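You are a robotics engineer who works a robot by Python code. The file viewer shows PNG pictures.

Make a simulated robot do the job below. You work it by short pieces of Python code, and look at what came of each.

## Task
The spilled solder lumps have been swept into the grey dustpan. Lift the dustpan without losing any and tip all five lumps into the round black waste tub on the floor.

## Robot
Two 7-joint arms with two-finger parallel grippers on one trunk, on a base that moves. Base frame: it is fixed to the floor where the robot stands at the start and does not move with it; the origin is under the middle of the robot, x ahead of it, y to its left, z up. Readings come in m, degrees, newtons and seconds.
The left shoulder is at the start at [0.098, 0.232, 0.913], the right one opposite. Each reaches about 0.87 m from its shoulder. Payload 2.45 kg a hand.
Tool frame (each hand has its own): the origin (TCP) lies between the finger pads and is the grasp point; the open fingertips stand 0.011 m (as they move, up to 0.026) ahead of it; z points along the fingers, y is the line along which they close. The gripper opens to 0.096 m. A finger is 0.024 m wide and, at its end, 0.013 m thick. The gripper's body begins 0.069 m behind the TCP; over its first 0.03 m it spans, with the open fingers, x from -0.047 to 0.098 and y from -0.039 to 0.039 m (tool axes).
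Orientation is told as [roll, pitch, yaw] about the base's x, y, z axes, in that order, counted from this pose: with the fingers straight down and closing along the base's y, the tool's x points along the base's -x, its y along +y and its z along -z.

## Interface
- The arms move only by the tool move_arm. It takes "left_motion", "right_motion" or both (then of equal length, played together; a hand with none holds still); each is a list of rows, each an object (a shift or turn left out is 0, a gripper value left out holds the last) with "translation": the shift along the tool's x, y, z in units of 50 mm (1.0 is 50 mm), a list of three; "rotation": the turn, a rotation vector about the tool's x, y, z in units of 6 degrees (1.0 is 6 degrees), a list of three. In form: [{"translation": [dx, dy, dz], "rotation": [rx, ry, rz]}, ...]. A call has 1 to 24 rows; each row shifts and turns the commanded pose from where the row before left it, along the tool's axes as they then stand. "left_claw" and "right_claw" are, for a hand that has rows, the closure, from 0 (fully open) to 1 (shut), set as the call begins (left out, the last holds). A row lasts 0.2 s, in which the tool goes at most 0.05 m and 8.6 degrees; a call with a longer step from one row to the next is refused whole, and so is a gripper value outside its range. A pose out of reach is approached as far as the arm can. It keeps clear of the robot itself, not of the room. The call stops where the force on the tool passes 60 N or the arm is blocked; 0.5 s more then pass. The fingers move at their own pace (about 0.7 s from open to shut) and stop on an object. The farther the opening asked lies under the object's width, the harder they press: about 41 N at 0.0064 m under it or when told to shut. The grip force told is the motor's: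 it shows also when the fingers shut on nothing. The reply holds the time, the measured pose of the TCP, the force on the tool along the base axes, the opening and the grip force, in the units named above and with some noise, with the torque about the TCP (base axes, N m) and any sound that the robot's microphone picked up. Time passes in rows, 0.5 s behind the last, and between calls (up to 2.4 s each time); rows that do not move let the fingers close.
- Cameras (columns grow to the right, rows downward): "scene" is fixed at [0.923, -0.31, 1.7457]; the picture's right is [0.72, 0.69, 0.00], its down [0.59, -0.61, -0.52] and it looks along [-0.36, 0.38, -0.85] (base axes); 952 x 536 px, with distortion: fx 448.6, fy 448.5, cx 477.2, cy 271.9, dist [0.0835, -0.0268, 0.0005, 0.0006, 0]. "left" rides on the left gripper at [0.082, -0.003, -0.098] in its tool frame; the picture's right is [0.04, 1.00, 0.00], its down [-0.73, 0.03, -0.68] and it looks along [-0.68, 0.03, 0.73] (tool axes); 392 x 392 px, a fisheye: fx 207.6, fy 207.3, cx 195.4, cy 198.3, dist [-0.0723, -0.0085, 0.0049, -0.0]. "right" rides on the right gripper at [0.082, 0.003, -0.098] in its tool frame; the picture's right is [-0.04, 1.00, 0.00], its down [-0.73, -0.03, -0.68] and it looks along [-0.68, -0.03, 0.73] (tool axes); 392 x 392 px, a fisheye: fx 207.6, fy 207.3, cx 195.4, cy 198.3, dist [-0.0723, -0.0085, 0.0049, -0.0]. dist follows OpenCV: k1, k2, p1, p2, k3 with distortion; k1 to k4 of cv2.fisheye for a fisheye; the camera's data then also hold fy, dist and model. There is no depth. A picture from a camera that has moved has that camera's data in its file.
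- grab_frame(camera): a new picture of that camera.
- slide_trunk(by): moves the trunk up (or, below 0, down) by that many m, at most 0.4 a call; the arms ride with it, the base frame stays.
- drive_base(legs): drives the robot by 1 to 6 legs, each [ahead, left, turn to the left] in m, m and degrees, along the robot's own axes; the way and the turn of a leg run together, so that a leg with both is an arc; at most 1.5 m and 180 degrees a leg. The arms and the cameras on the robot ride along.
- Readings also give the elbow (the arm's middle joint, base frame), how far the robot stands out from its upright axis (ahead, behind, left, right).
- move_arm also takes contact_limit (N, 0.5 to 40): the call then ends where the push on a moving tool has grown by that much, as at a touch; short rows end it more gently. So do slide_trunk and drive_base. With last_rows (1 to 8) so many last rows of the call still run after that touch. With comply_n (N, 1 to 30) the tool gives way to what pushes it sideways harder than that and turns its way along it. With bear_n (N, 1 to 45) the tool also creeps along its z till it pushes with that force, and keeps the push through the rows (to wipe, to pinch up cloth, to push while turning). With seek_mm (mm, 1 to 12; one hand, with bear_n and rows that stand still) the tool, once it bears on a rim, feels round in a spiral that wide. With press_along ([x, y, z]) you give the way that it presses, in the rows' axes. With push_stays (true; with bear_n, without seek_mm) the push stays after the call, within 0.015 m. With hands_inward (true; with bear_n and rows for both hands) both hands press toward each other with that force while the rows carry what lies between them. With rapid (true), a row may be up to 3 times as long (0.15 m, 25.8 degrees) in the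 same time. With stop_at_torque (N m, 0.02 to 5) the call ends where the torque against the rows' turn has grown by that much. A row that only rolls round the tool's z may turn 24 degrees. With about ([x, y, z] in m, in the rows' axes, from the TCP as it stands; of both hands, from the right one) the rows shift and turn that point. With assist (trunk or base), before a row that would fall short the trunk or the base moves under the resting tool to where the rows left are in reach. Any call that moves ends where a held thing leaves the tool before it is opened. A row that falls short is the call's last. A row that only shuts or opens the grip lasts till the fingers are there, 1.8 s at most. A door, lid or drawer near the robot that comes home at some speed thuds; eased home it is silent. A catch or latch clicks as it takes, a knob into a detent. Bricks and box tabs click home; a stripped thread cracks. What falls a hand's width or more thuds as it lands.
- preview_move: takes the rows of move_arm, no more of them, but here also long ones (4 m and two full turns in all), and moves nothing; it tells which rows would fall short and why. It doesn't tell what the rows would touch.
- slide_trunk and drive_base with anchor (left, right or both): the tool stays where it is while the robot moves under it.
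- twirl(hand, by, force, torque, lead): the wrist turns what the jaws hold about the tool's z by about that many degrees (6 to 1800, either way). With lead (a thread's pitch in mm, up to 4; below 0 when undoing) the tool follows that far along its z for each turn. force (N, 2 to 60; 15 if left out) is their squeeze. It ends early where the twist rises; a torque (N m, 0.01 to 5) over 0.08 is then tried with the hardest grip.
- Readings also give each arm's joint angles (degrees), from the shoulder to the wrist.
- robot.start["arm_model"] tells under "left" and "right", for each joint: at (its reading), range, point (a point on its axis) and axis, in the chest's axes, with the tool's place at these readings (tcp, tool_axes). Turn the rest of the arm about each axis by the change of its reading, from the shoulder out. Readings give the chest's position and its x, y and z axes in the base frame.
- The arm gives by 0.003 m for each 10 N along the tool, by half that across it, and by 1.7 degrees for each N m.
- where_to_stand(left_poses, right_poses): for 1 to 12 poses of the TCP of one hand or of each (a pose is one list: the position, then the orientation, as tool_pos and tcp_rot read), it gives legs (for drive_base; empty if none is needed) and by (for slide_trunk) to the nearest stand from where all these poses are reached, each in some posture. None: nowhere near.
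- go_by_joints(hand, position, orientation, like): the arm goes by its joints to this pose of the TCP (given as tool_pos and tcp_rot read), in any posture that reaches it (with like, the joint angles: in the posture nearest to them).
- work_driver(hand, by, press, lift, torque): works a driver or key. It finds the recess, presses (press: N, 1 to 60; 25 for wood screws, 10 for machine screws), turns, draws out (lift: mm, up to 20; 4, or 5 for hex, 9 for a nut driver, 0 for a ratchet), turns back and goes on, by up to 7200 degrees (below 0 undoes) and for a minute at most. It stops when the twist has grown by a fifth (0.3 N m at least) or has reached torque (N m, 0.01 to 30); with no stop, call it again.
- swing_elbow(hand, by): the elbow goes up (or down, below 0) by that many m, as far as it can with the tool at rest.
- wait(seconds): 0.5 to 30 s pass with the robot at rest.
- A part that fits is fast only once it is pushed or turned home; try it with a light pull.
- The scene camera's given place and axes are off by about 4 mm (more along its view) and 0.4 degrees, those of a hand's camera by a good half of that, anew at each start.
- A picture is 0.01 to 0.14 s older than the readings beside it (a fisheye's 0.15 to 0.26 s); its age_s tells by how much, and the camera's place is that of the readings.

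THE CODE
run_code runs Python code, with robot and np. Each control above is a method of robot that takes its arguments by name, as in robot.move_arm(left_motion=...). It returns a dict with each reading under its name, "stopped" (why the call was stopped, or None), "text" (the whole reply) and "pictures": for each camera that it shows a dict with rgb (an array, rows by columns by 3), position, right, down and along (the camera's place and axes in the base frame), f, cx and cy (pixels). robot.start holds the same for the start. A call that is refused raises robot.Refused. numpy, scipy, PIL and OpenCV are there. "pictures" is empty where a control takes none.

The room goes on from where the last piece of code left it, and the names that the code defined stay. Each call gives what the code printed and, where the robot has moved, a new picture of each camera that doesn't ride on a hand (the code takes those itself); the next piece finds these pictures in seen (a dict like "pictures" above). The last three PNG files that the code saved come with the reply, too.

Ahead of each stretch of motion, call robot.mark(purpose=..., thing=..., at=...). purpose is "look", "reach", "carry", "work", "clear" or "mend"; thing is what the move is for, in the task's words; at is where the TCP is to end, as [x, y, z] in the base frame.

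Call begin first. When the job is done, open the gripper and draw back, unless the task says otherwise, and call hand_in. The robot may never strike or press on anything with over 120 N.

Request:
begin()

```text
The code runs in /workdir/runs/start0.
clock: 0.0
left_tool_pos: [0.5046, 0.1334, 1.0935]
left_tcp_rot: [0.1, 0.1, 0.0]
left_force: [0.1, -0.1, 0.6]
left_ft_torque: [0.02, -0.01, 0.01]
left_finger_gap: 0.096
left_gripper_force: 0.0
left_joint angles: [160.1, 24.8, -95.7, 72.9, -51.0, 115.2, -125.0]
left_elbow: [0.3161, 0.3482, 1.1454]
right_tool_pos: [0.3792, -0.2468, 1.0309]
right_tcp_rot: [0.0, 0.2, 0.0]
right_force: [0.0, -0.1, -0.2]
right_ft_torque: [-0.02, 0.03, 0.01]
right_finger_gap: 0.096
right_gripper_force: 0.1
right_joint angles: [161.9, 54.0, -89.4, 110.3, -45.6, 115.3, -113.1]
right_elbow: [0.2449, -0.4917, 1.0855]
trunk travel left (down, up): [-0.088, 0.479]
robot x, y, heading: [-0.0009, -0.0019, -0.2]
stands out: [0.557, 0.275, 0.42, 0.561]
chest position: [0.0844, -0.0008, 0.9194]
chest axes: [[0.9226, 0.0004, -0.3857], [0.0, 1.0, 0.0009], [0.3857, -0.0009, 0.9226]]
at 0 s; pictures: scene
```

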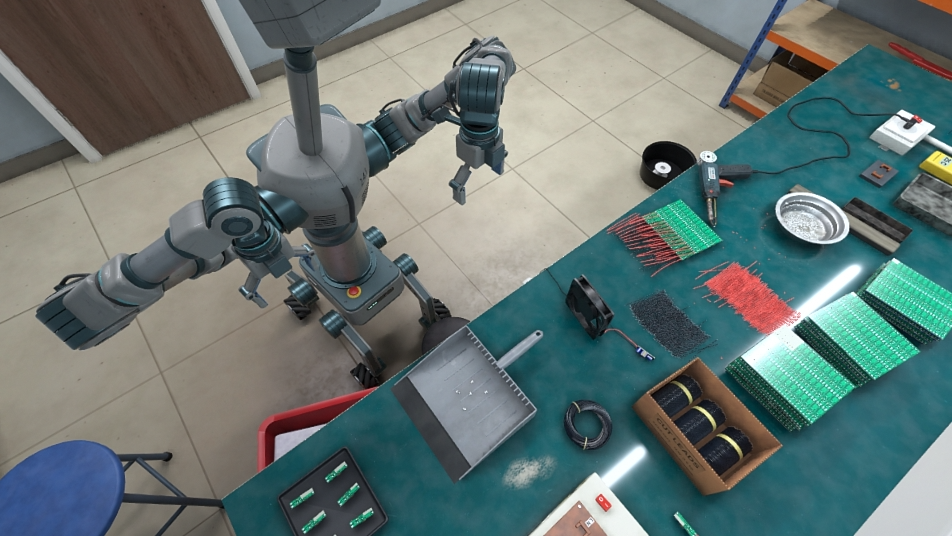

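```python
from PIL import Image
import cv2
print(robot.start.keys())
print(robot.start['arm_model'])
for c in ['scene','left','right']:
    r=robot.grab_frame(camera=c)
    p=r['pictures'][c]
    print(c,{k:v for k,v in p.items() if k!='rgb'})
    im=Image.fromarray(p['rgb'])
    globals()['P0_'+c]=p
    s=2
    im.resize((im.width*s,im.height*s),Image.LANCZOS).save(c+'.png')
```

```text
dict_keys(['stopped', 'text', 'clock', 'left_tool_pos', 'left_tcp_rot', 'left_force', 'left_ft_torque', 'left_finger_gap', 'left_gripper_force', 'left_joint angles', 'left_elbow', 'right_tool_pos', 'right_tcp_rot', 'right_force', 'right_ft_torque', 'right_finger_gap', 'right_gripper_force', 'right_joint angles', 'right_elbow', 'trunk travel left (down, up)', 'robot x, y, heading', 'stands out', 'chest position', 'chest axes', 'pictures', 'arm_model'])
{'left': {'at': [160.11, 24.78, -95.74, 72.95, -51.0, 115.18, -125.04], 'range': [[-66.0, 170.0], [-23.0, 147.0], [-147.0, 147.0], [2.0, 144.0], [-164.0, 164.0], [-115.0, 115.0], [-172.0, 172.0]], 'point': [[0.0147, 0.1623, -0.0005], [0.0147, 0.2333, -0.0005], [0.046, 0.2765, 0.0875], [0.1263, 0.3498, 0.3039], [0.1647, 0.295, 0.3859], [0.2321, 0.1356, 0.5141], [0.2535, 0.1355, 0.4634]], 'axis': [[-0.0004, -1.0, 0.0009], [-0.9422, 0.0006, 0.335], [-0.3043, -0.4197, -0.8551], [0.9235, 0.0902, -0.3729], [-0.3126, 0.7404, -0.5951], [0.754, 0.5744, 0.3186], [-0.3898, 0.0009, 0.9209]], 'slides': [False, False, False, False, False, False, False], 'tcp': [0.3126, 0.1354, 0.3238], 'tool_axes': [[-0.9209, -0.0003, -0.3898], [0.0001, 1.0, -0.001], [0.3898, -0.0009, -0.9209]]}, 'right': {'at': [161.87, 54.0, -89.39, 110.31, -45.62, 115.27, -113.09], 'range': [[-66.0, 170.0], [-23.0, 147.0], [-147.0, 147.0], [2.0, 144.0], [-164.0, 164.0], [-115.0, 115.0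], [-172.0, 172.0]], 'point': [[0.0146, -0.1605, -0.0002], [0.0145, -0.2315, -0.0001], [0.033, -0.3148, 0.0575], [0.0833, -0.4912, 0.2157], [0.1072, -0.4236, 0.2936], [0.1418, -0.2443, 0.4079], [0.1633, -0.2444, 0.3572]], 'axis': [[-0.0004, -1.0, 0.0009], [0.9521, -0.0006, -0.3058], [0.1795, -0.8086, 0.5603], [-0.9547, -0.0056, 0.2976], [0.1605, 0.8324, 0.5305], [-0.8469, 0.3922, -0.3592], [0.39, -0.0012, -0.9208]], 'slides': [False, False, False, False, False, False, False], 'tcp': [0.2224, -0.2446, 0.2176], 'tool_axes': [[-0.9208, 0.0, -0.39], [0.0004, 1.0, -0.0011], [0.39, -0.0012, -0.9208]]}}
scene {'position': array([ 0.923 , -0.31  ,  1.7457]), 'right': array([0.7215, 0.6924, 0.    ]), 'down': array([ 0.5895, -0.6142, -0.5246]), 'along': array([-0.3633,  0.3785, -0.8513]), 'f': 448.6, 'cx': 477.2, 'cy': 271.9, 'fy': 448.5, 'dist': array([ 0.0835, -0.0268,  0.0005,  0.0006,  0.    ]), 'model': 'radial', 'age_s': 0.038}
left {'position': array([0.4227, 0.1305, 1.1922]), 'right': array([-3.920e-02,  9.993e-01, -2.000e-04]), 'down': array([0.7335, 0.0289, 0.6791]), 'along': array([ 0.6786,  0.0264, -0.7341]), 'f': 207.6, 'cx': 195.4, 'cy': 198.3, 'fy': 207.3, 'dist': array([-0.0723, -0.0085,  0.0049, -0.    ]), 'model': 'fisheye', 'age_s': 0.193}
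right {'position': array([ 0.2971, -0.2429,  1.1283]), 'right': array([0.04  , 0.9992, 0.0011]), 'down': array([ 0.734 , -0.0302,  0.6785]), 'along': array([ 0.678 , -0.0263, -0.7346]), 'f': 207.6, 'cx': 195.4, 'cy': 198.3, 'fy': 207.3, 'dist': array([-0.0723, -0.0085,  0.0049, -0.    ]), 'model': 'fisheye', 'age_s': 0.223}
at 0 s; pictures: scene.png, left.png, right.png
```

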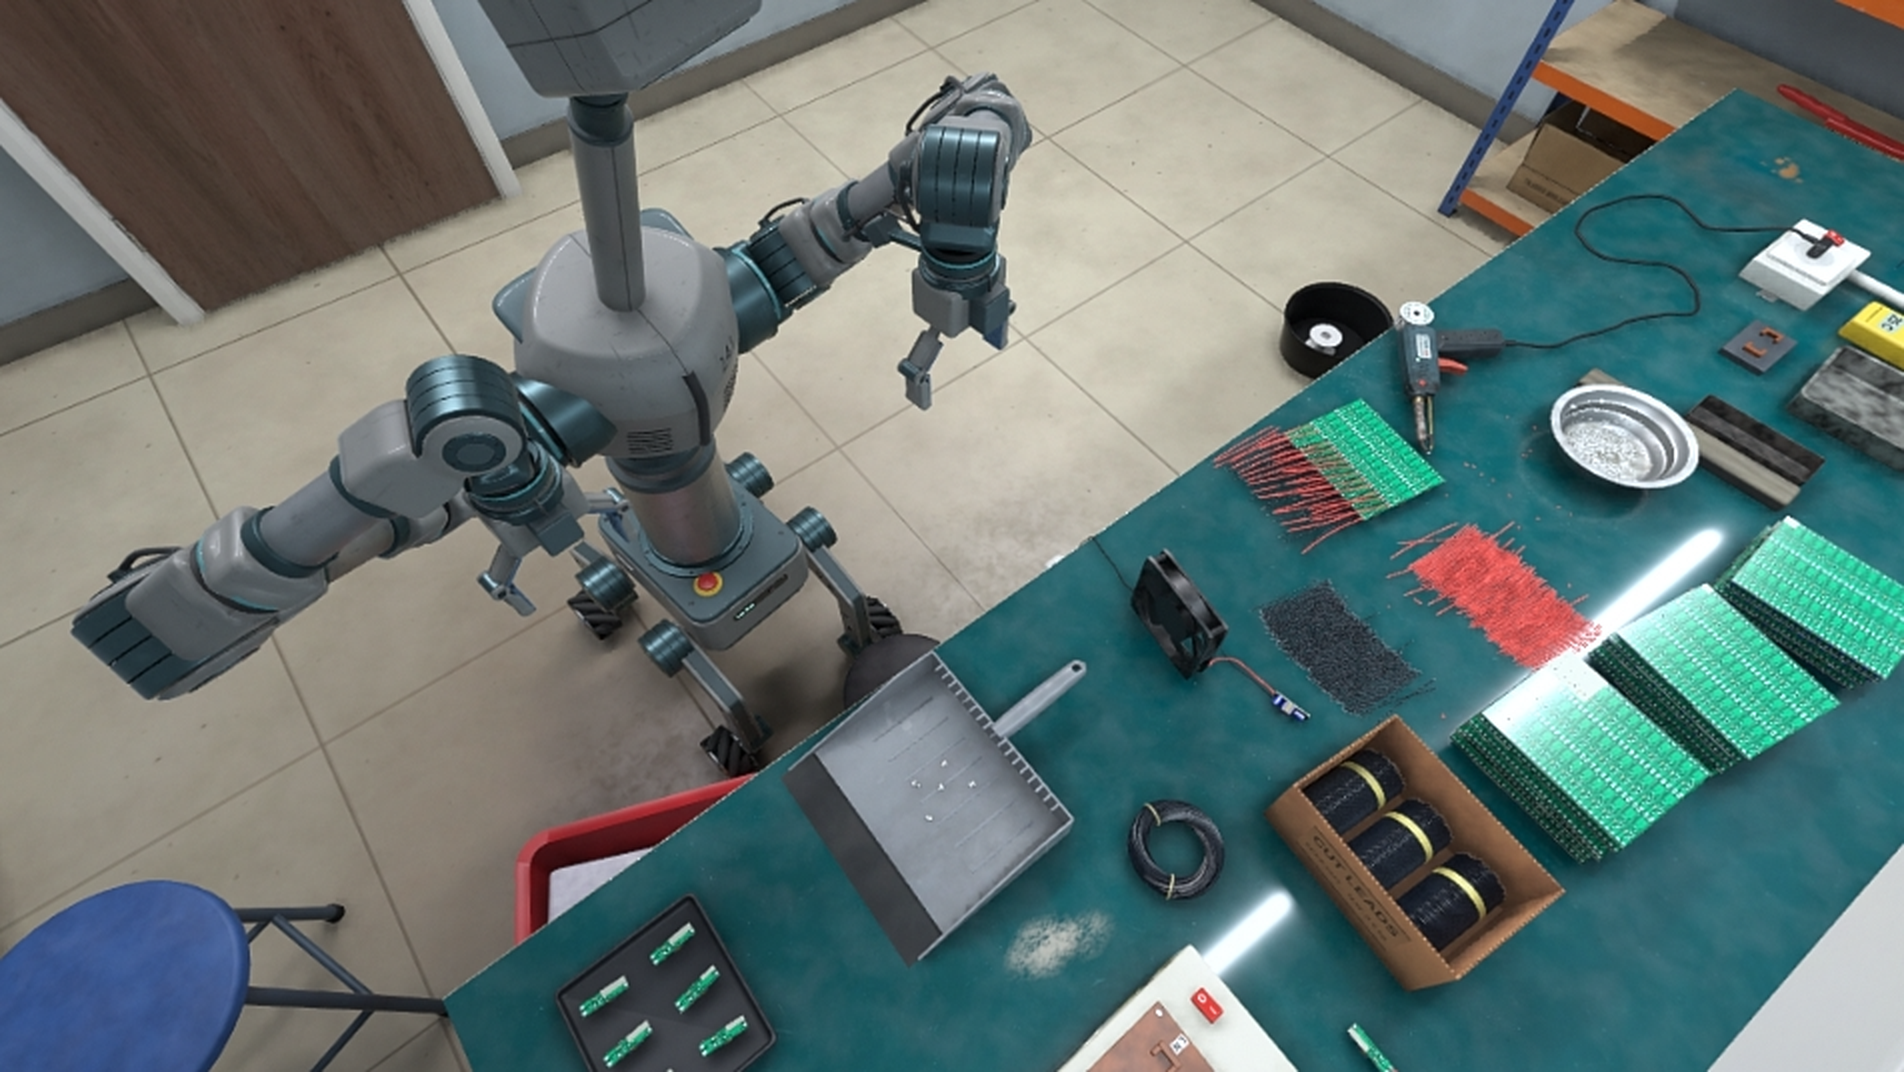

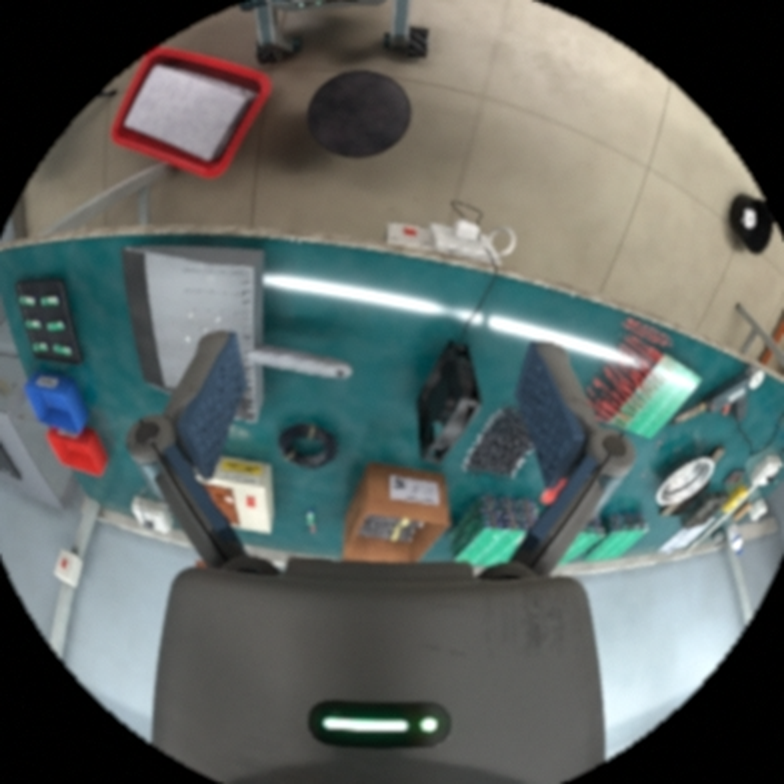

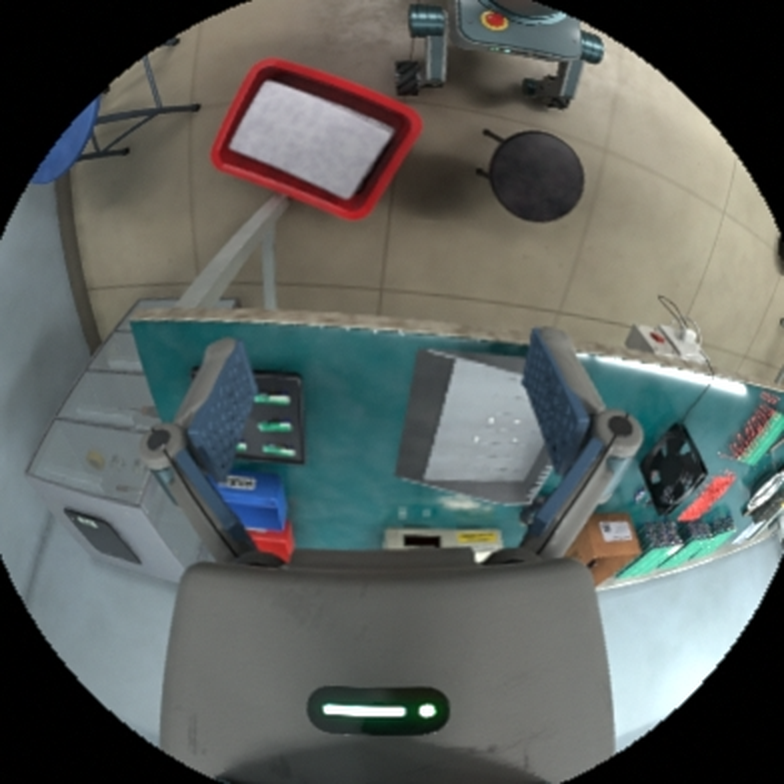

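```python
def K(p): return np.array([[p['f'],0,p['cx']],[0,p['fy'],p['cy']],[0,0,1.]])
def Rm(p):
    R=np.array([p['right'],p['down'],p['along']]).T
    u,s,vt=np.linalg.svd(R); return u@vt
def ray(p,u,v):
    pt=np.array([[[u,v]]],float)
    if p['model']=='fisheye':
        xd=(u-p['cx'])/p['f']; yd=(v-p['cy'])/p['fy']; rd=np.hypot(xd,yd); th=rd; k=p['dist']
        for i in range(30):
            f=th*(1+k[0]*th**2+k[1]*th**4+k[2]*th**6+k[3]*th**8)-rd
            df=1+3*k[0]*th**2+5*k[1]*th**4+7*k[2]*th**6+9*k[3]*th**8
            th-=f/df
        d=np.array([np.sin(th)*xd/max(rd,1e-9),np.sin(th)*yd/max(rd,1e-9),np.cos(th)])
    else:
        n=cv2.undistortPoints(pt,K(p),np.array(p['dist'],float))[0,0]
        d=np.array([n[0],n[1],1.])
    d=Rm(p)@d
    return np.array(p['position'],float),d/np.linalg.norm(d)
def proj(p,X):
    c=Rm(p).T@(np.array(X,float)-p['position'])
    if p['model']=='fisheye':
        r=np.hypot(c[0],c[1]); th=np.arctan2(r,c[2]); k=p['dist']
        rd=th*(1+k[0]*th**2+k[1]*th**4+k[2]*th**6+k[3]*th**8)
        return np.array([p['cx']+p['f']*rd*c[0]/r,p['cy']+p['fy']*rd*c[1]/r])
    return cv2.projectPoints(c.reshape(1,1,3),np.zeros(3),np.zeros(3),K(p),np.array(p['dist'],float))[0][0,0]
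def onz(p,u,v,z):
    o,d=ray(p,u,v); return o+d*(z-o[2])/d[2]
def tri(obs):
    A=np.zeros((3,3));b=np.zeros(3);rs=[]
    for p,u,v in obs:
        o,d=ray(p,u,v);M=np.eye(3)-np.outer(d,d);A+=M;b+=M@o;rs.append((o,d))
    X=np.linalg.solve(A,b)
    return X,[round(float(np.linalg.norm(np.cross(X-o,d))),4) for o,d in rs]
def crop(p,box,s,name,grid=True,gamma=1.0,step=10):
    from PIL import ImageDraw
    a=p['rgb']
    if gamma!=1: a=(255*(a/255.)**gamma).astype(np.uint8)
    im=Image.fromarray(a).crop(box); im=im.resize((im.width*s,im.height*s),Image.BICUBIC)
    d=ImageDraw.Draw(im)
    if grid:
        for u in range((box[0]+step-1)//step*step,box[2],step):
            x=(u-box[0]+.5)*s; d.line([x,0,x,8],fill='yellow'); d.text((x+2,8),str(u),fill='yellow')
        for v in range((box[1]+step-1)//step*step,box[3],step):
            y=(v-box[1]+.5)*s; d.line([0,y,8,y],fill='yellow'); d.text((10,y-5),str(v),fill='yellow')
    im.save(name); return im
np.set_printoptions(precision=4,suppress=True)
crop(P0_scene,(380,310,560,490),6,'a.png')
crop(P0_left,(50,110,190,230),8,'b.png')
crop(P0_right,(185,160,305,270),8,'c.png')
```

```text
at 0 s; pictures: a.png, b.png, c.png
```

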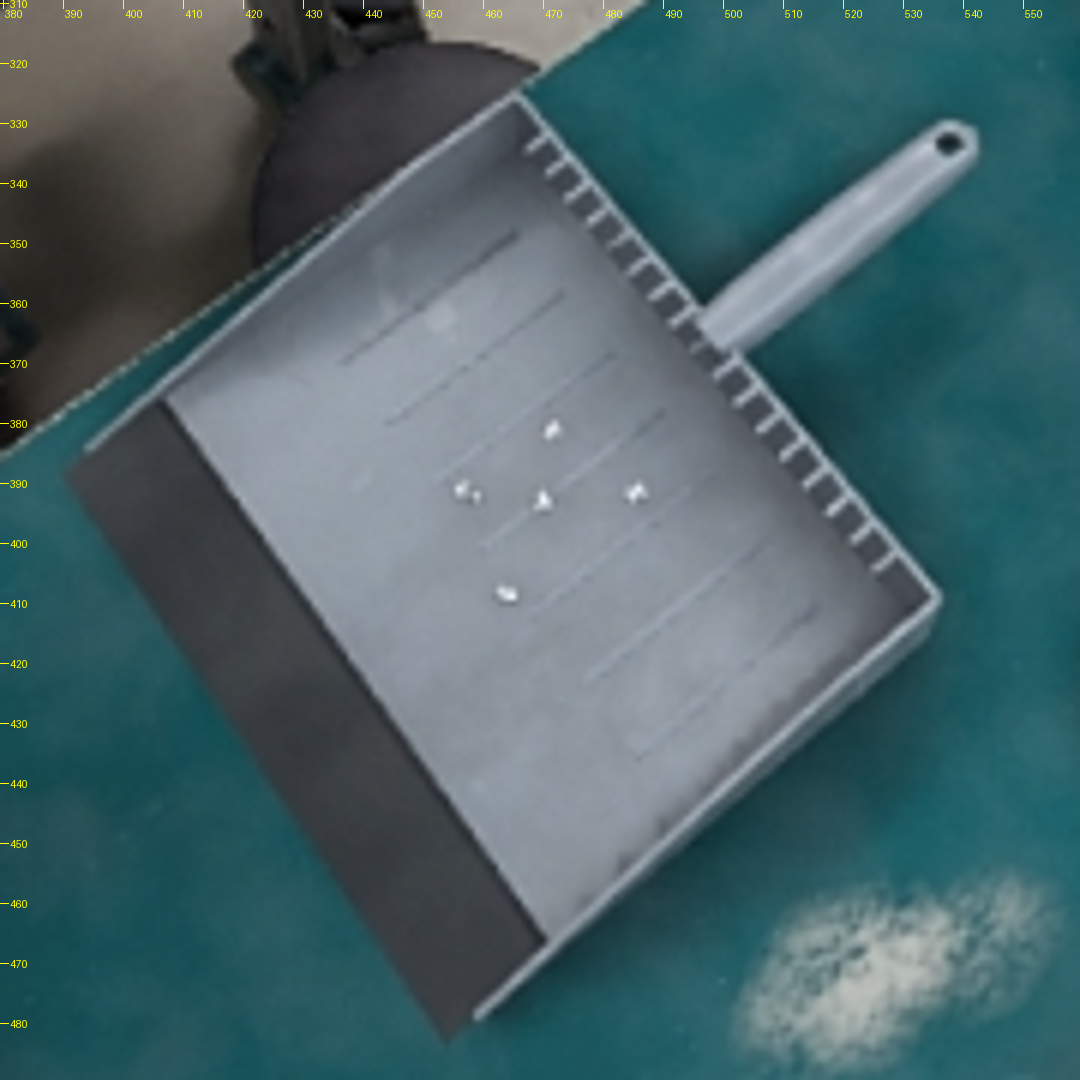

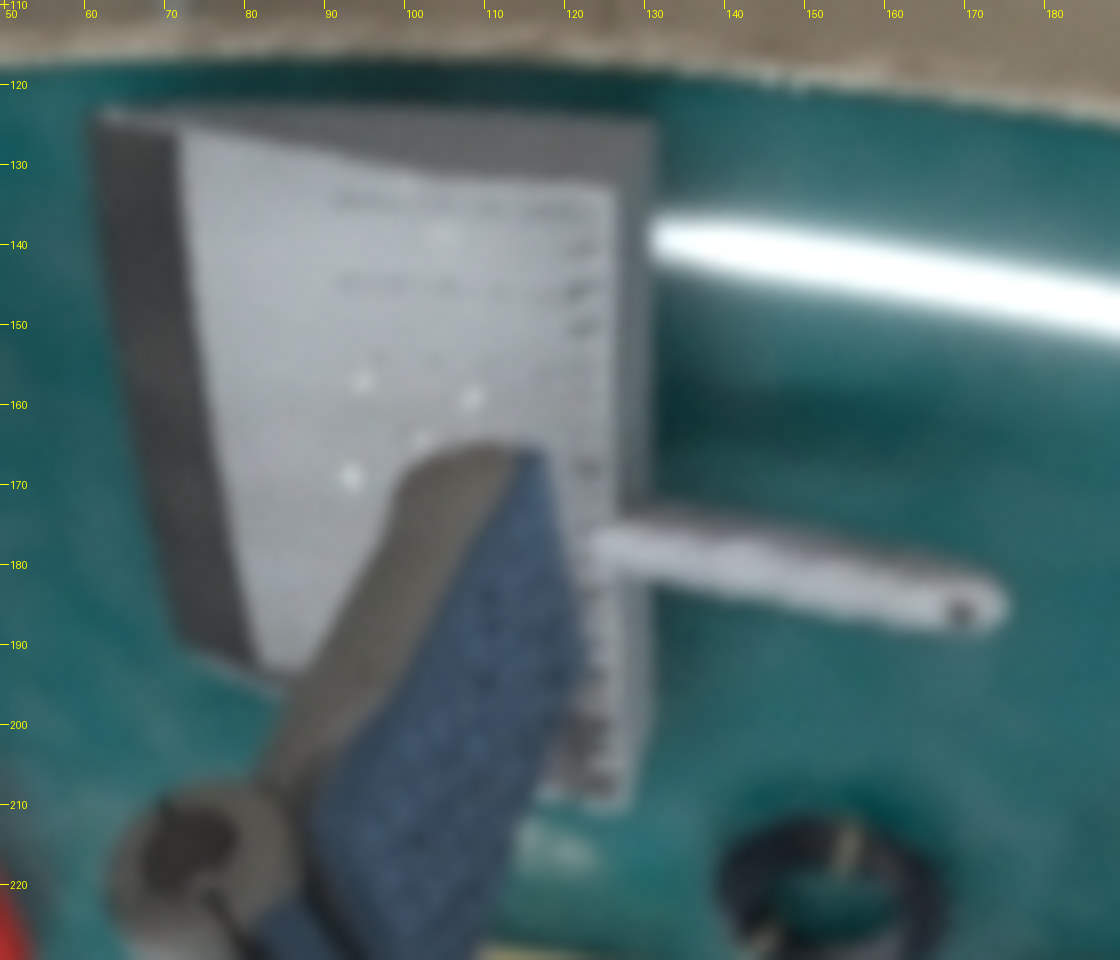

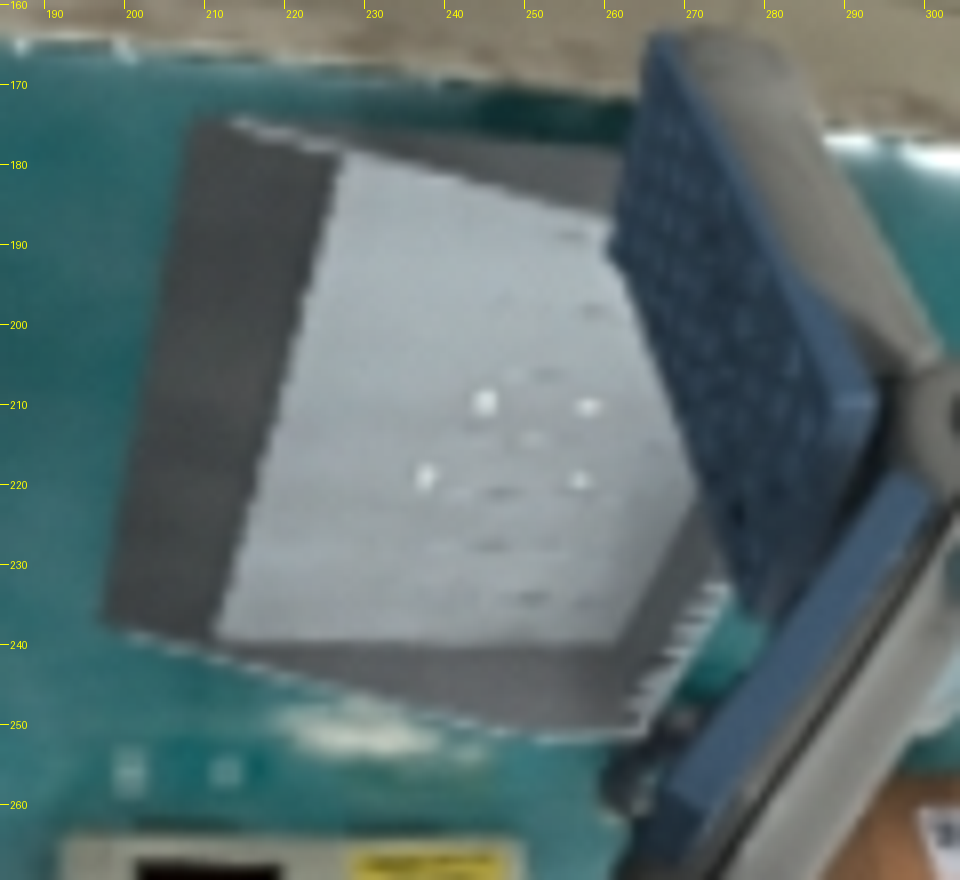

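```python
S,L,Rr=P0_scene,P0_left,P0_right
pts={
'hole':[(S,537.6,333.3),(L,169.6,186)],
'lipnear':[(S,389.7,388.3),(L,60,124),(Rr,208.5,174)],
'lipfar':[(S,454,483.5),(L,71.5,189.5),(Rr,196.7,237.5)],
'backnear':[(S,465.5,324.7),(L,126.3,132.7)],
'backfar':[(S,536,409),(L,127.8,210.5),(Rr,265,251)],
'l1':[(S,471.5,381),(L,108.5,159.2),(Rr,258,210.3)],
'l2':[(S,457,391.2),(L,94.8,157),(Rr,245.2,209.7)],
'l3':[(S,470,392.7),(L,102.2,164.3),(Rr,251,214.2)],
'l4':[(S,485.5,391.4),(Rr,257,219.6)],
'l5':[(S,464,408.3),(L,93.3,169),(Rr,237.7,219)],
'hroot':[(S,498.5,365.3),(L,124,177.5)],
'rampnear':[(S,407,376),(L,72,126.5),(Rr,227.3,179)],
'rampfar':[(S,470.5,466),(L,81.7,192.5),(Rr,211.3,239)],
}
T={}
for k,o in pts.items():
    X,e=tri(o);T[k]=X;print(k,X,e)
crop(P0_scene,(620,120,740,210),8,'a.png',gamma=.6)
crop(P0_left,(342,80,392,140),14,'b.png',gamma=.6)
```

```text
hole [0.7351 0.0814 0.8138] [0.0, 0.0]
lipnear [ 0.5711 -0.2234  0.7542] [0.0011, 0.0019, 0.0013]
lipfar [ 0.8071 -0.2584  0.7521] [0.0017, 0.0012, 0.0005]
backnear [ 0.5995 -0.0109  0.8   ] [0.0007, 0.0007]
backfar [ 0.8379 -0.0457  0.7993] [0.0003, 0.0023, 0.0022]
l1 [ 0.692  -0.0879  0.7571] [0.0017, 0.0016, 0.0021]
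l2 [ 0.6838 -0.1267  0.7594] [0.0012, 0.0006, 0.0007]
l3 [ 0.7066 -0.1083  0.7581] [0.0005, 0.0021, 0.0022]
l4 [ 0.7296 -0.0837  0.7564] [0.002, 0.002]
l5 [ 0.7216 -0.1423  0.7589] [0.0013, 0.0012, 0.0017]
hroot [ 0.7196 -0.0324  0.804 ] [0.0009, 0.0009]
rampnear [ 0.5817 -0.1797  0.7605] [0.0026, 0.0035, 0.0024]
rampfar [ 0.8105 -0.2137  0.7588] [0.0013, 0.0015, 0.0018]
at 0 s; pictures: a.png, b.png
```

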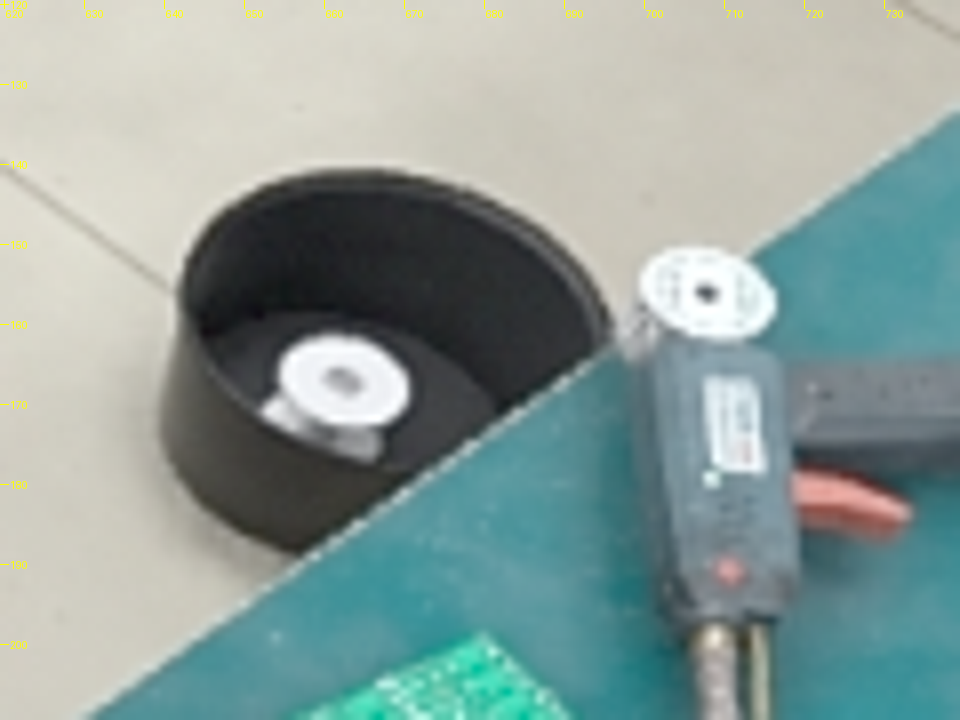

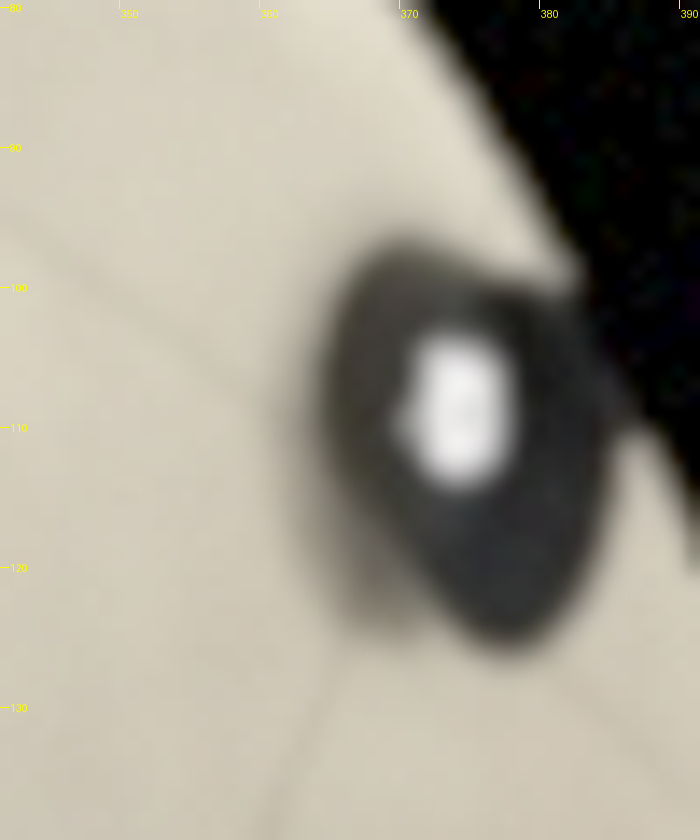

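```python
print('spool',tri([(S,662.5,167),(L,374.6,109)]))
rim=[(642,157),(644,150),(650,144),(657,141.3),(665,140.8),(675,142.3),(685,147.5),(692,154),(695.5,161),(645,165),(651,172),(660,177),(668,178.5)]
bot=[(639.5,173),(641,178),(646,184),(652,187.5),(657,189)]
def circ(P):
    P=np.array(P)[:,:2];A=np.c_[2*P,np.ones(len(P))];s=np.linalg.lstsq(A,(P**2).sum(1),rcond=None)[0]
    r=np.sqrt(s[2]+s[0]**2+s[1]**2);return s[:2],r,np.std(np.linalg.norm(P-s[:2],axis=1))
print('bot',circ([onz(S,u,v,0) for u,v in bot]))
for z in [.08,.1,.11,.12,.14,.16]:
    print(z,circ([onz(S,u,v,z) for u,v in rim]))
# table edge
E=[(222,498),(400,372.5),(488,309),(548,267.5),(657,189),(697,161.5),(868,45)]
for e in E: print(e,onz(S,*e,.752))
print('stool',tri([(L,180,57),(Rr,268,88)]))
for u,v in [(724,107),(742,110)]: print('shelf',onz(S,u,v,0))
for u,v in [(367,378),(440,312),(297,310)]: print('wheel',onz(S,u,v,0.04))
for u,v in [(195,115),(255,120),(232,103),(370,153)]: print('strip/leg',onz(L,u,v,0.0))
for u,v in [(578,277),(612,315),(567,300),(595,337)]: print('fan',onz(S,u,v,0.752),onz(S,u,v,0.87))
for u,v in [(628,2),(745,66),(260,85),(460,2)]: print('wall',onz(S,u,v,0))
```

```text
spool (array([0.4585, 1.4971, 0.0945]), [0.002, 0.002])
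bot (array([0.4513, 1.5448]), np.float64(0.10037903447650111), np.float64(0.00035826693563066446))
0.08 (array([0.4464, 1.5808]), np.float64(0.1313259044677704), np.float64(0.0024518299585285738))
0.1 (array([0.4522, 1.5581]), np.float64(0.12974907905541486), np.float64(0.002422390924386464))
0.11 (array([0.455 , 1.5467]), np.float64(0.12896066634923295), np.float64(0.0024076714073154324))
0.12 (array([0.4579, 1.5354]), np.float64(0.12817225364308113), np.float64(0.0023929518902443005))
0.14 (array([0.4636, 1.5127]), np.float64(0.12659542823071393), np.float64(0.002363512856102162))
0.16 (array([0.4693, 1.49  ]), np.float64(0.1250186028183564), np.float64(0.002334073821959968))
(222, 498) [ 0.4982 -0.5795  0.752 ]
(400, 372.5) [ 0.5583 -0.1835  0.752 ]
(488, 309) [0.5929 0.0725 0.752 ]
(548, 267.5) [0.623  0.2696 0.752 ]
(657, 189) [0.6786 0.6942 0.752 ]
(697, 161.5) [0.7042 0.8666 0.752 ]
(868, 45) [0.839  1.7544 0.752 ]
stool (array([0.4597, 0.0655, 0.2625]), [0.0005, 0.0005])
shelf [0.427  2.2336 0.    ]
shelf [0.5121 2.2757 0.    ]
wheel [ 0.2213 -0.1945  0.04  ]
wheel [0.2196 0.1957 0.04  ]
wheel [-0.2204 -0.2104  0.04  ]
strip/leg [0.8438 0.1443 0.    ]
strip/leg [0.8446 0.5187 0.    ]
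strip/leg [0.748  0.3596 0.    ]
strip/leg [0.8934 1.7563 0.    ]
fan [0.6967 0.3002 0.752 ] [0.7236 0.2278 0.87  ]
fan [0.8214 0.2703 0.752 ] [0.8335 0.2014 0.87  ]
fan [0.7177 0.2276 0.752 ] [0.7421 0.1637 0.87  ]
fan [0.8261 0.1944 0.752 ] [0.8376 0.1345 0.87  ]
wall [-0.5894  2.7712  0.    ]
wall [0.3328 2.6491 0.    ]
wall [-1.6547  0.5138  0.    ]
wall [-1.444   1.9817  0.    ]
at 0 s; pictures: none, as the robot has not moved
```

```python
from scipy.spatial.transform import Rotation as Ro, Slerp
R0=np.diag([-1.,1,-1])
def rpy2R(r): return Ro.from_euler('xyz',r,degrees=True).as_matrix()@R0
def R2rpy(R): return Ro.from_matrix(R@R0.T).as_euler('xyz',degrees=True)
def pose(r,h='left'): return np.array(r[h+'_tool_pos'],float),rpy2R(r[h+'_tcp_rot'])
def rows_from(p,R,path):
    rows=[]
    for q,Q in path:
        t=R.T@(q-p)/0.05; w=Ro.from_matrix(R.T@Q).as_rotvec(degrees=True)/6
        rows.append({'translation':[float(x) for x in t],'rotation':[float(x) for x in w]}); p,R=q,Q
    return rows
def slerp(A,B,s): return A@Ro.from_rotvec(Ro.from_matrix(A.T@B).as_rotvec()*s).as_matrix()
def ease(s): return s*s*(3-2*s)
def bez(P,s):
    P=[np.array(x,float) for x in P]
    while len(P)>1: P=[(1-s)*a+s*b for a,b in zip(P[:-1],P[1:])]
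    return P[0]
def mx(rows): return max(np.linalg.norm(r['translation']) for r in rows)*.05,max(np.linalg.norm(r['rotation']) for r in rows)*6
UP=np.array([0,0,1.])
def toolR(f,tilt):
    # f: level direction from handle to lip; tilt: fingers lean toward the lip by this many degrees
    t=np.radians(tilt); z=f*np.sin(t)-UP*np.cos(t); x=f*np.cos(t)+UP*np.sin(t)
    return np.array([x,np.cross(z,x),z]).T
lipm=(T['lipnear']+T['lipfar'])/2; backm=(T['backnear']+T['backfar'])/2
f=lipm-T['hole']; f[2]=0; f/=np.linalg.norm(f); print(f,lipm,backm)
G=backm-f*0.042; G[2]=0.802
RG=toolR(f,35); print(G,R2rpy(RG))
PRE=G-RG[:,2]*0.085
p,R=pose(robot.start)
N=16
path=[(bez([p,p+np.array([.12,0,0]),PRE-RG[:,2]*0.1,PRE],ease(i/N)),slerp(R,RG,ease(i/N))) for i in range(1,N+1)]
rows=rows_from(p,R,path); print(mx(rows))
print(robot.preview_move(left_motion=rows_from(p,R,path+[(G,RG)]))['text'])
for u,v in [(243,66),(239.5,86.5)]: print('stool foot',onz(Rr,u,v,0))
print(circ([onz(Rr,u,v,.2625) for u,v in [(245,87),(268,65.5),(292,88),(270,110.5)]]))
crop(P0_right,(190,0,320,130),8,'a.png',gamma=.6)
crop(P0_left,(115,0,235,90),8,'b.png',gamma=.6)
```

```text
[-0.1414 -0.9899  0.    ] [ 0.6891 -0.2409  0.7531] [ 0.7187 -0.0283  0.7997]
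[0.7246 0.0133 0.802 ] [ 0.     35.     81.8698]
(np.float64(0.03547466016529304), np.float64(8.188938697291167))
left hand would fall short: row 8, 9, 10, 11, 12, 13, 14 (row 8: joint 3, 6 at its end (1 is at the shoulder); short by 0.022 m and 5.0 degrees; another posture of the arm reaches the last pose; with assist the robot looks for a place from which the rows are in reach)
stool foot [0.3875 0.0089 0.    ]
stool foot [ 0.5159 -0.0091  0.    ]
(array([0.4601, 0.0733]), np.float64(0.11187502656741768), np.float64(0.000981267400336789))
at 0 s; pictures: scene, a.png, b.png
```

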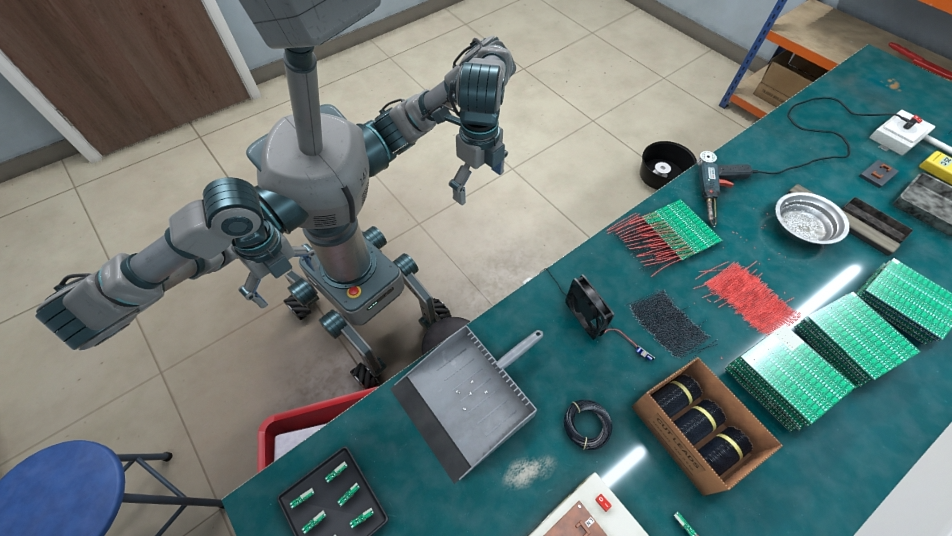

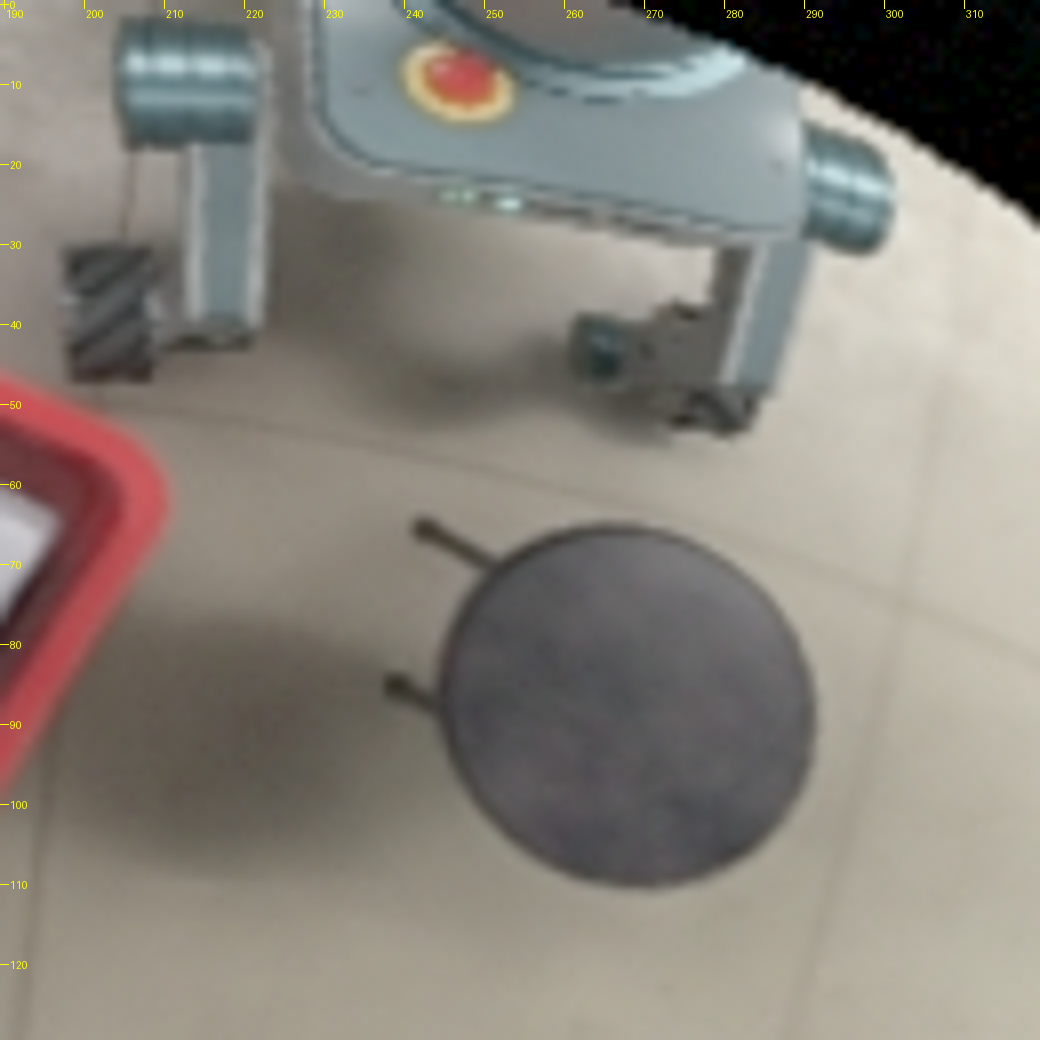

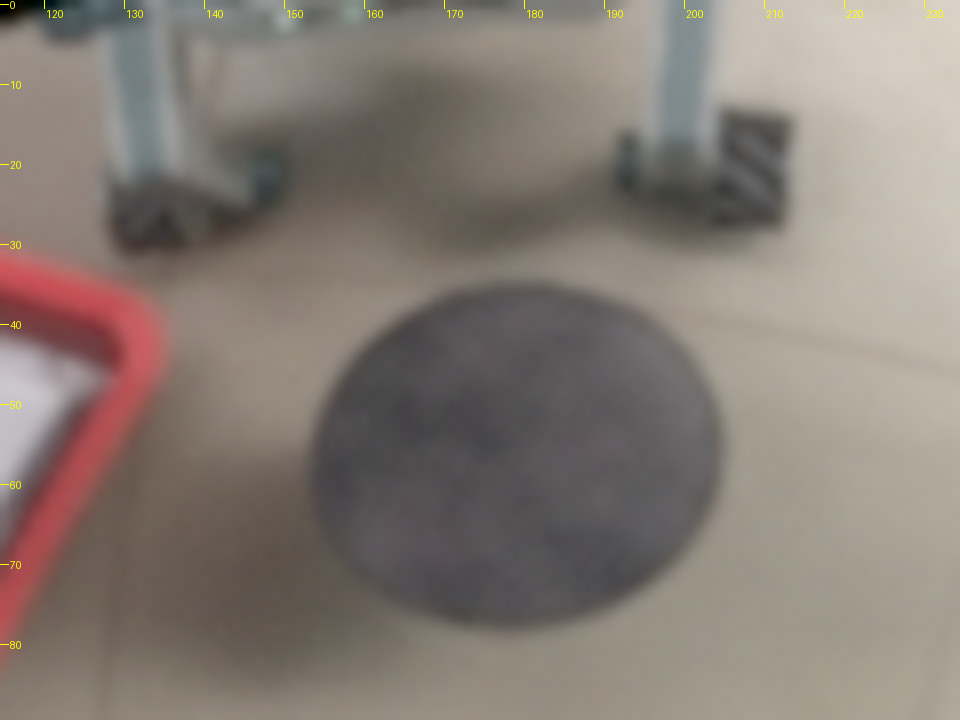

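```python
from scipy.optimize import least_squares
AM=robot.start['arm_model']['left']
rng=np.array(AM['range'])
def chest(r): return np.array(r['chest position']),np.array(r['chest axes']).T
def fk(q,ch):
    Rt=np.eye(3);tt=np.zeros(3);pts=[]
    for i in range(7):
        a=np.array(AM['axis'][i]);a=a/np.linalg.norm(a);c=np.array(AM['point'][i])
        pts.append(ch[0]+ch[1]@(Rt@c+tt))
        Ri=Ro.from_rotvec(a*np.radians(q[i]-AM['at'][i])).as_matrix()
        tt=Rt@(c-Ri@c)+tt;Rt=Rt@Ri
    return ch[0]+ch[1]@(Rt@np.array(AM['tcp'])+tt),ch[1]@Rt@np.array(AM['tool_axes']).T,np.array(pts)
def ik(p,R,q0,ch,w=2e-5):
    def res(q):
        a,B,_=fk(q,ch)
        return np.r_[a-p,0.3*Ro.from_matrix(R.T@B).as_rotvec(),w*(q-q0)]
    s=least_squares(res,np.clip(q0,rng[:,0]+.01,rng[:,1]-.01),bounds=(rng[:,0],rng[:,1]))
    return s.x,np.linalg.norm(s.fun[:6])
ch0=chest(robot.start);q0=np.array(robot.start['left_joint angles'])
print(fk(q0,ch0))
for tilt in [0,20,35]:
    q,e=ik(G,toolR(f,tilt),q0,ch0);print(tilt,q.round(0),e,fk(q,ch0)[2][[3,5]])
def mkpath(tilt,N=16,lag=0.0,back=0.085):
    out=[];RGt=toolR(f,tilt);PRE=G-RGt[:,2]*back
    for i in range(1,N+1):
        s=ease(i/N); st=ease(np.clip((i/N-lag)/(1-lag),0,1))
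        out.append((bez([p,PRE-RGt[:,2]*0.07+np.array([0,0,0]),PRE],s),rpy2R([0,tilt*st,81.87*s])))
    return out,RGt
for tilt in [35,30]:
  for lag in [0,.3]:
    path,RGt=mkpath(tilt,lag=lag)
    print(tilt,lag,robot.preview_move(left_motion=rows_from(p,R,path+[(G,RGt)]))['text'])
```

```text
(array([0.4977, 0.1346, 1.098 ]), array([[-1.    , -0.0014,  0.0044],
       [-0.0014,  1.    , -0.0009],
       [-0.0044, -0.0011, -1.    ]]), array([[0.0978, 0.1615, 0.9134],
       [0.0978, 0.2325, 0.9135],
       [0.1606, 0.2757, 0.9826],
       [0.3181, 0.3489, 1.1513],
       [0.3852, 0.2941, 1.2122],
       [0.4969, 0.1348, 1.3046],
       [0.4971, 0.1347, 1.2495]]))
0 [ 123.  -14. -111.   11.  -65.   95.  -74.] 0.006740979984414051 [[0.4198 0.1201 0.9626]
 [0.717  0.016  1.0078]]
20 [ 123.   -3. -105.   22.  -53.   88.  -74.] 3.10140883689989e-05 [[0.4351 0.1865 0.9662]
 [0.7346 0.0833 0.9961]]
35 [ 120.    5. -101.   29.  -44.   83.  -76.] 1.3982092837749127e-05 [[0.4399 0.2309 0.954 ]
 [0.7414 0.1306 0.9712]]
35 0 left hand would fall short: row 8, 9, 10, 11, 12, 13, 14, 15 (row 8: joint 3, 6 at its end (1 is at the shoulder); short by 0.022 m and 6.0 degrees; another posture of the arm reaches the last pose; with assist the robot looks for a place from which the rows are in reach)
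35 0.3 left hand would fall short: row 9, 10, 11, 12, 13, 14, 15, 16 (row 9: the arm is stretched; short by 0.015 m and 4.0 degrees; another posture of the arm reaches the last pose; with assist the robot looks for a place from which the rows are in reach)
30 0 left hand would fall short: row 8, 9, 10, 11, 12, 13, 14, 15, 16 (row 8: joint 6 at its end (1 is at the shoulder); short by 0.024 m and 6.0 degrees; another posture of the arm reaches the last pose; with assist the robot looks for a place from which the rows are in reach)
30 0.3 left hand would fall short: row 9, 10, 11, 12, 13, 14, 15, 16 (row 9: the arm is stretched; short by 0.015 m and 4.0 degrees; another posture of the arm reaches the last pose; with assist the robot looks for a place from which the rows are in reach)
at 0 s; pictures: scene
```

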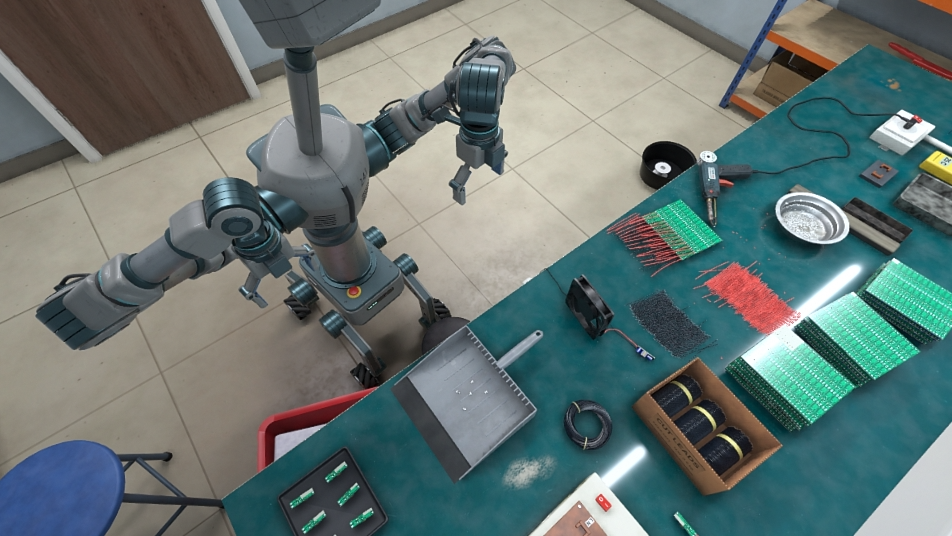

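```python
side=np.array([-f[1],f[0],0]); print(side)
def mkpath(tilt,N=16,back=0.065,off=0.015):
    out=[];RGt=toolR(f,tilt);PRE=G-RGt[:,2]*back-side*off
    for i in range(1,N+1):
        s=ease(i/N)
        out.append((bez([p,PRE-RGt[:,2]*0.07-side*0.04,PRE],s),slerp(R,RGt,s)))
    return out,RGt
for tilt in [35,38]:
    path,RGt=mkpath(tilt)
    ext=[(G,RGt),(G+UP*.02,toolR(f,tilt+4)),(G+UP*.05-side*.02,toolR(f,tilt+10)),(G+UP*.07-side*.1,toolR(f,tilt+10))]
    print(tilt,robot.preview_move(left_motion=rows_from(p,R,path+ext))['text'])
    q=q0
    for a,B in (path+ext)[1::2]:
        q,e=ik(a,B,q,ch0);print(q.round(0),round(e,4))
# pouring poses
def panpose(lip,fd,pitch,tilt=35):
    # pitch>0: lip down
    t=np.radians(pitch); fw=fd*np.cos(t)-UP*np.sin(t); n=fd*np.sin(t)+UP*np.cos(t)
    return np.array(lip)-fw*0.257+n*0.05,toolR(fd,tilt-pitch)
for az in [-98,-75,-60,-45]:
    fd=np.array([np.cos(np.radians(az)),np.sin(np.radians(az)),0])
    ps=[]
    for pit,z in [(-5,.24),(10,.15),(30,.135),(60,.135)]:
        a,B=panpose(np.array([.458,1.535,z])-fd*.02,fd,pit); ps.append(list(a)+list(R2rpy(B)))
    w=robot.where_to_stand(left_poses=ps); print(az,w.get('text') if w else w)
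```

```text
[ 0.9899 -0.1414  0.    ]
35 every row is in reach
[ 157.   24.  -97.   71.  -52.  113. -124.] 0.0
[ 153.   22. -100.   66.  -51.  110. -119.] 0.0
[ 146.   19. -102.   58.  -50.  105. -112.] 0.0
[ 139.   15. -104.   48.  -48.  101. -104.] 0.0
[ 133.   12. -104.   39.  -45.   97.  -95.] 0.0
[ 129.   10. -103.   34.  -42.   92.  -86.] 0.0
[ 127.   11. -103.   35.  -41.   88.  -78.] 0.0
[ 126.   11. -103.   36.  -40.   85.  -74.] 0.0
[ 121.    5. -102.   28.  -38.   83.  -77.] 0.0
[ 129.   29. -100.   75.  -37.   67.  -61.] 0.0
38 every row is in reach
[ 157.   24.  -97.   71.  -52.  113. -124.] 0.0
[ 152.   22. -100.   66.  -51.  110. -119.] 0.0
[ 145.   20. -102.   58.  -50.  105. -112.] 0.0
[ 138.   16. -103.   48.  -47.  101. -104.] 0.0
[ 132.   12. -103.   38.  -44.   97.  -96.] 0.0
[ 128.   11. -103.   34.  -41.   92.  -87.] 0.0
[ 126.   12. -102.   35.  -39.   87.  -79.] 0.0
[ 125.   13. -102.   36.  -38.   84.  -75.] 0.0
[ 120.    6. -101.   29.  -37.   83.  -78.] 0.0
[128.  30. -99.  75. -35.  66. -63.] 0.0
-98 legs: None
by: None
-75 legs: None
by: None
-60 legs: None
by: None
-45 legs: [[0.075, 1.2, 0.0]]
by: 0.0
at 0 s; pictures: scene
```

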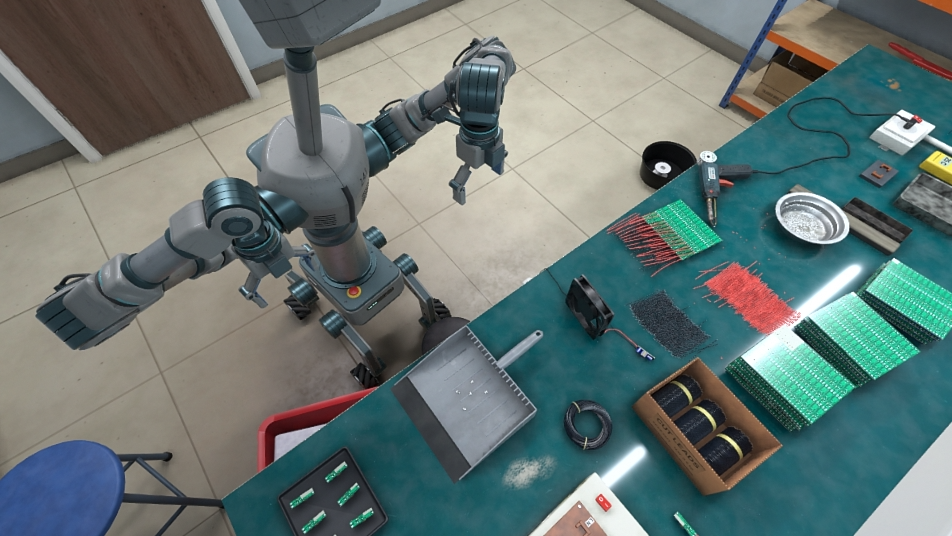

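```python
path,RG=mkpath(35)
robot.mark(purpose='reach',thing='grey dustpan',at=[float(x) for x in G])
rows=rows_from(p,R,path);print(mx(rows))
r=robot.move_arm(left_motion=rows,left_claw=0.3)
print(r['text']); CMD=path[-1]; print(CMD[0],R2rpy(CMD[1]))
L1=robot.grab_frame(camera='left')['pictures']['left']
R1=robot.grab_frame(camera='right')['pictures']['right']
crop(L1,(0,0,392,392),3,'a.png',step=20)
for k in T: print(k,proj(L1,T[k]))
print(proj(L1,G))
```

```text
(np.float64(0.03461355576463226), np.float64(8.188938697291167))
clock: 4.3
left_tool_pos: [0.7133, 0.052, 0.8588]
left_tcp_rot: [0.2, 35.0, 82.0]
left_force: [-0.9, 0.3, -1.2]
left_ft_torque: [-0.01, -0.02, -0.03]
left_finger_gap: 0.0667
left_gripper_force: 0.1
left_joint angles: [127.2, 13.6, -102.0, 40.6, -41.1, 84.2, -72.0]
left_elbow: [0.4262, 0.2843, 0.9936]
right_tool_pos: [0.3793, -0.2467, 1.0308]
right_tcp_rot: [0.1, 0.2, 0.0]
right_force: [-0.9, 0.4, 1.0]
right_ft_torque: [0.01, -0.01, -0.02]
right_finger_gap: 0.096
right_gripper_force: 0.0
right_joint angles: [162.0, 54.0, -89.3, 110.3, -45.5, 115.3, -113.0]
right_elbow: [0.2452, -0.4925, 1.0834]
left joints allow a turn about the tool's z of: [100.0, -260.0]
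trunk travel left (down, up): [-0.088, 0.479]
robot x, y, heading: [-0.0009, -0.0019, -0.2]
stands out: [0.784, 0.275, 0.356, 0.561]
chest position: [0.0846, -0.0004, 0.9182]
chest axes: [[0.9221, 0.0004, -0.3869], [0.0, 1.0, 0.001], [0.3869, -0.001, 0.9221]]
[0.715  0.0523 0.8552] [ 0.     35.     81.8698]
hole [172.6973 218.8268]
lipnear [261.2003  12.2308]
lipfar [119.0179  11.0261]
backnear [296.2744 111.7456]
backfar [ 71.0405 108.404 ]
l1 [198.4502  66.0644]
l2 [201.3308  43.3747]
l3 [185.0184  54.7369]
l4 [167.996   72.0057]
l5 [171.5244  38.4288]
hroot [177.5405  92.5342]
rampnear [263.7367  24.2779]
rampfar [113.1394  23.2319]
[176.7352 139.4824]
at 4 s; pictures: scene, a.png
```

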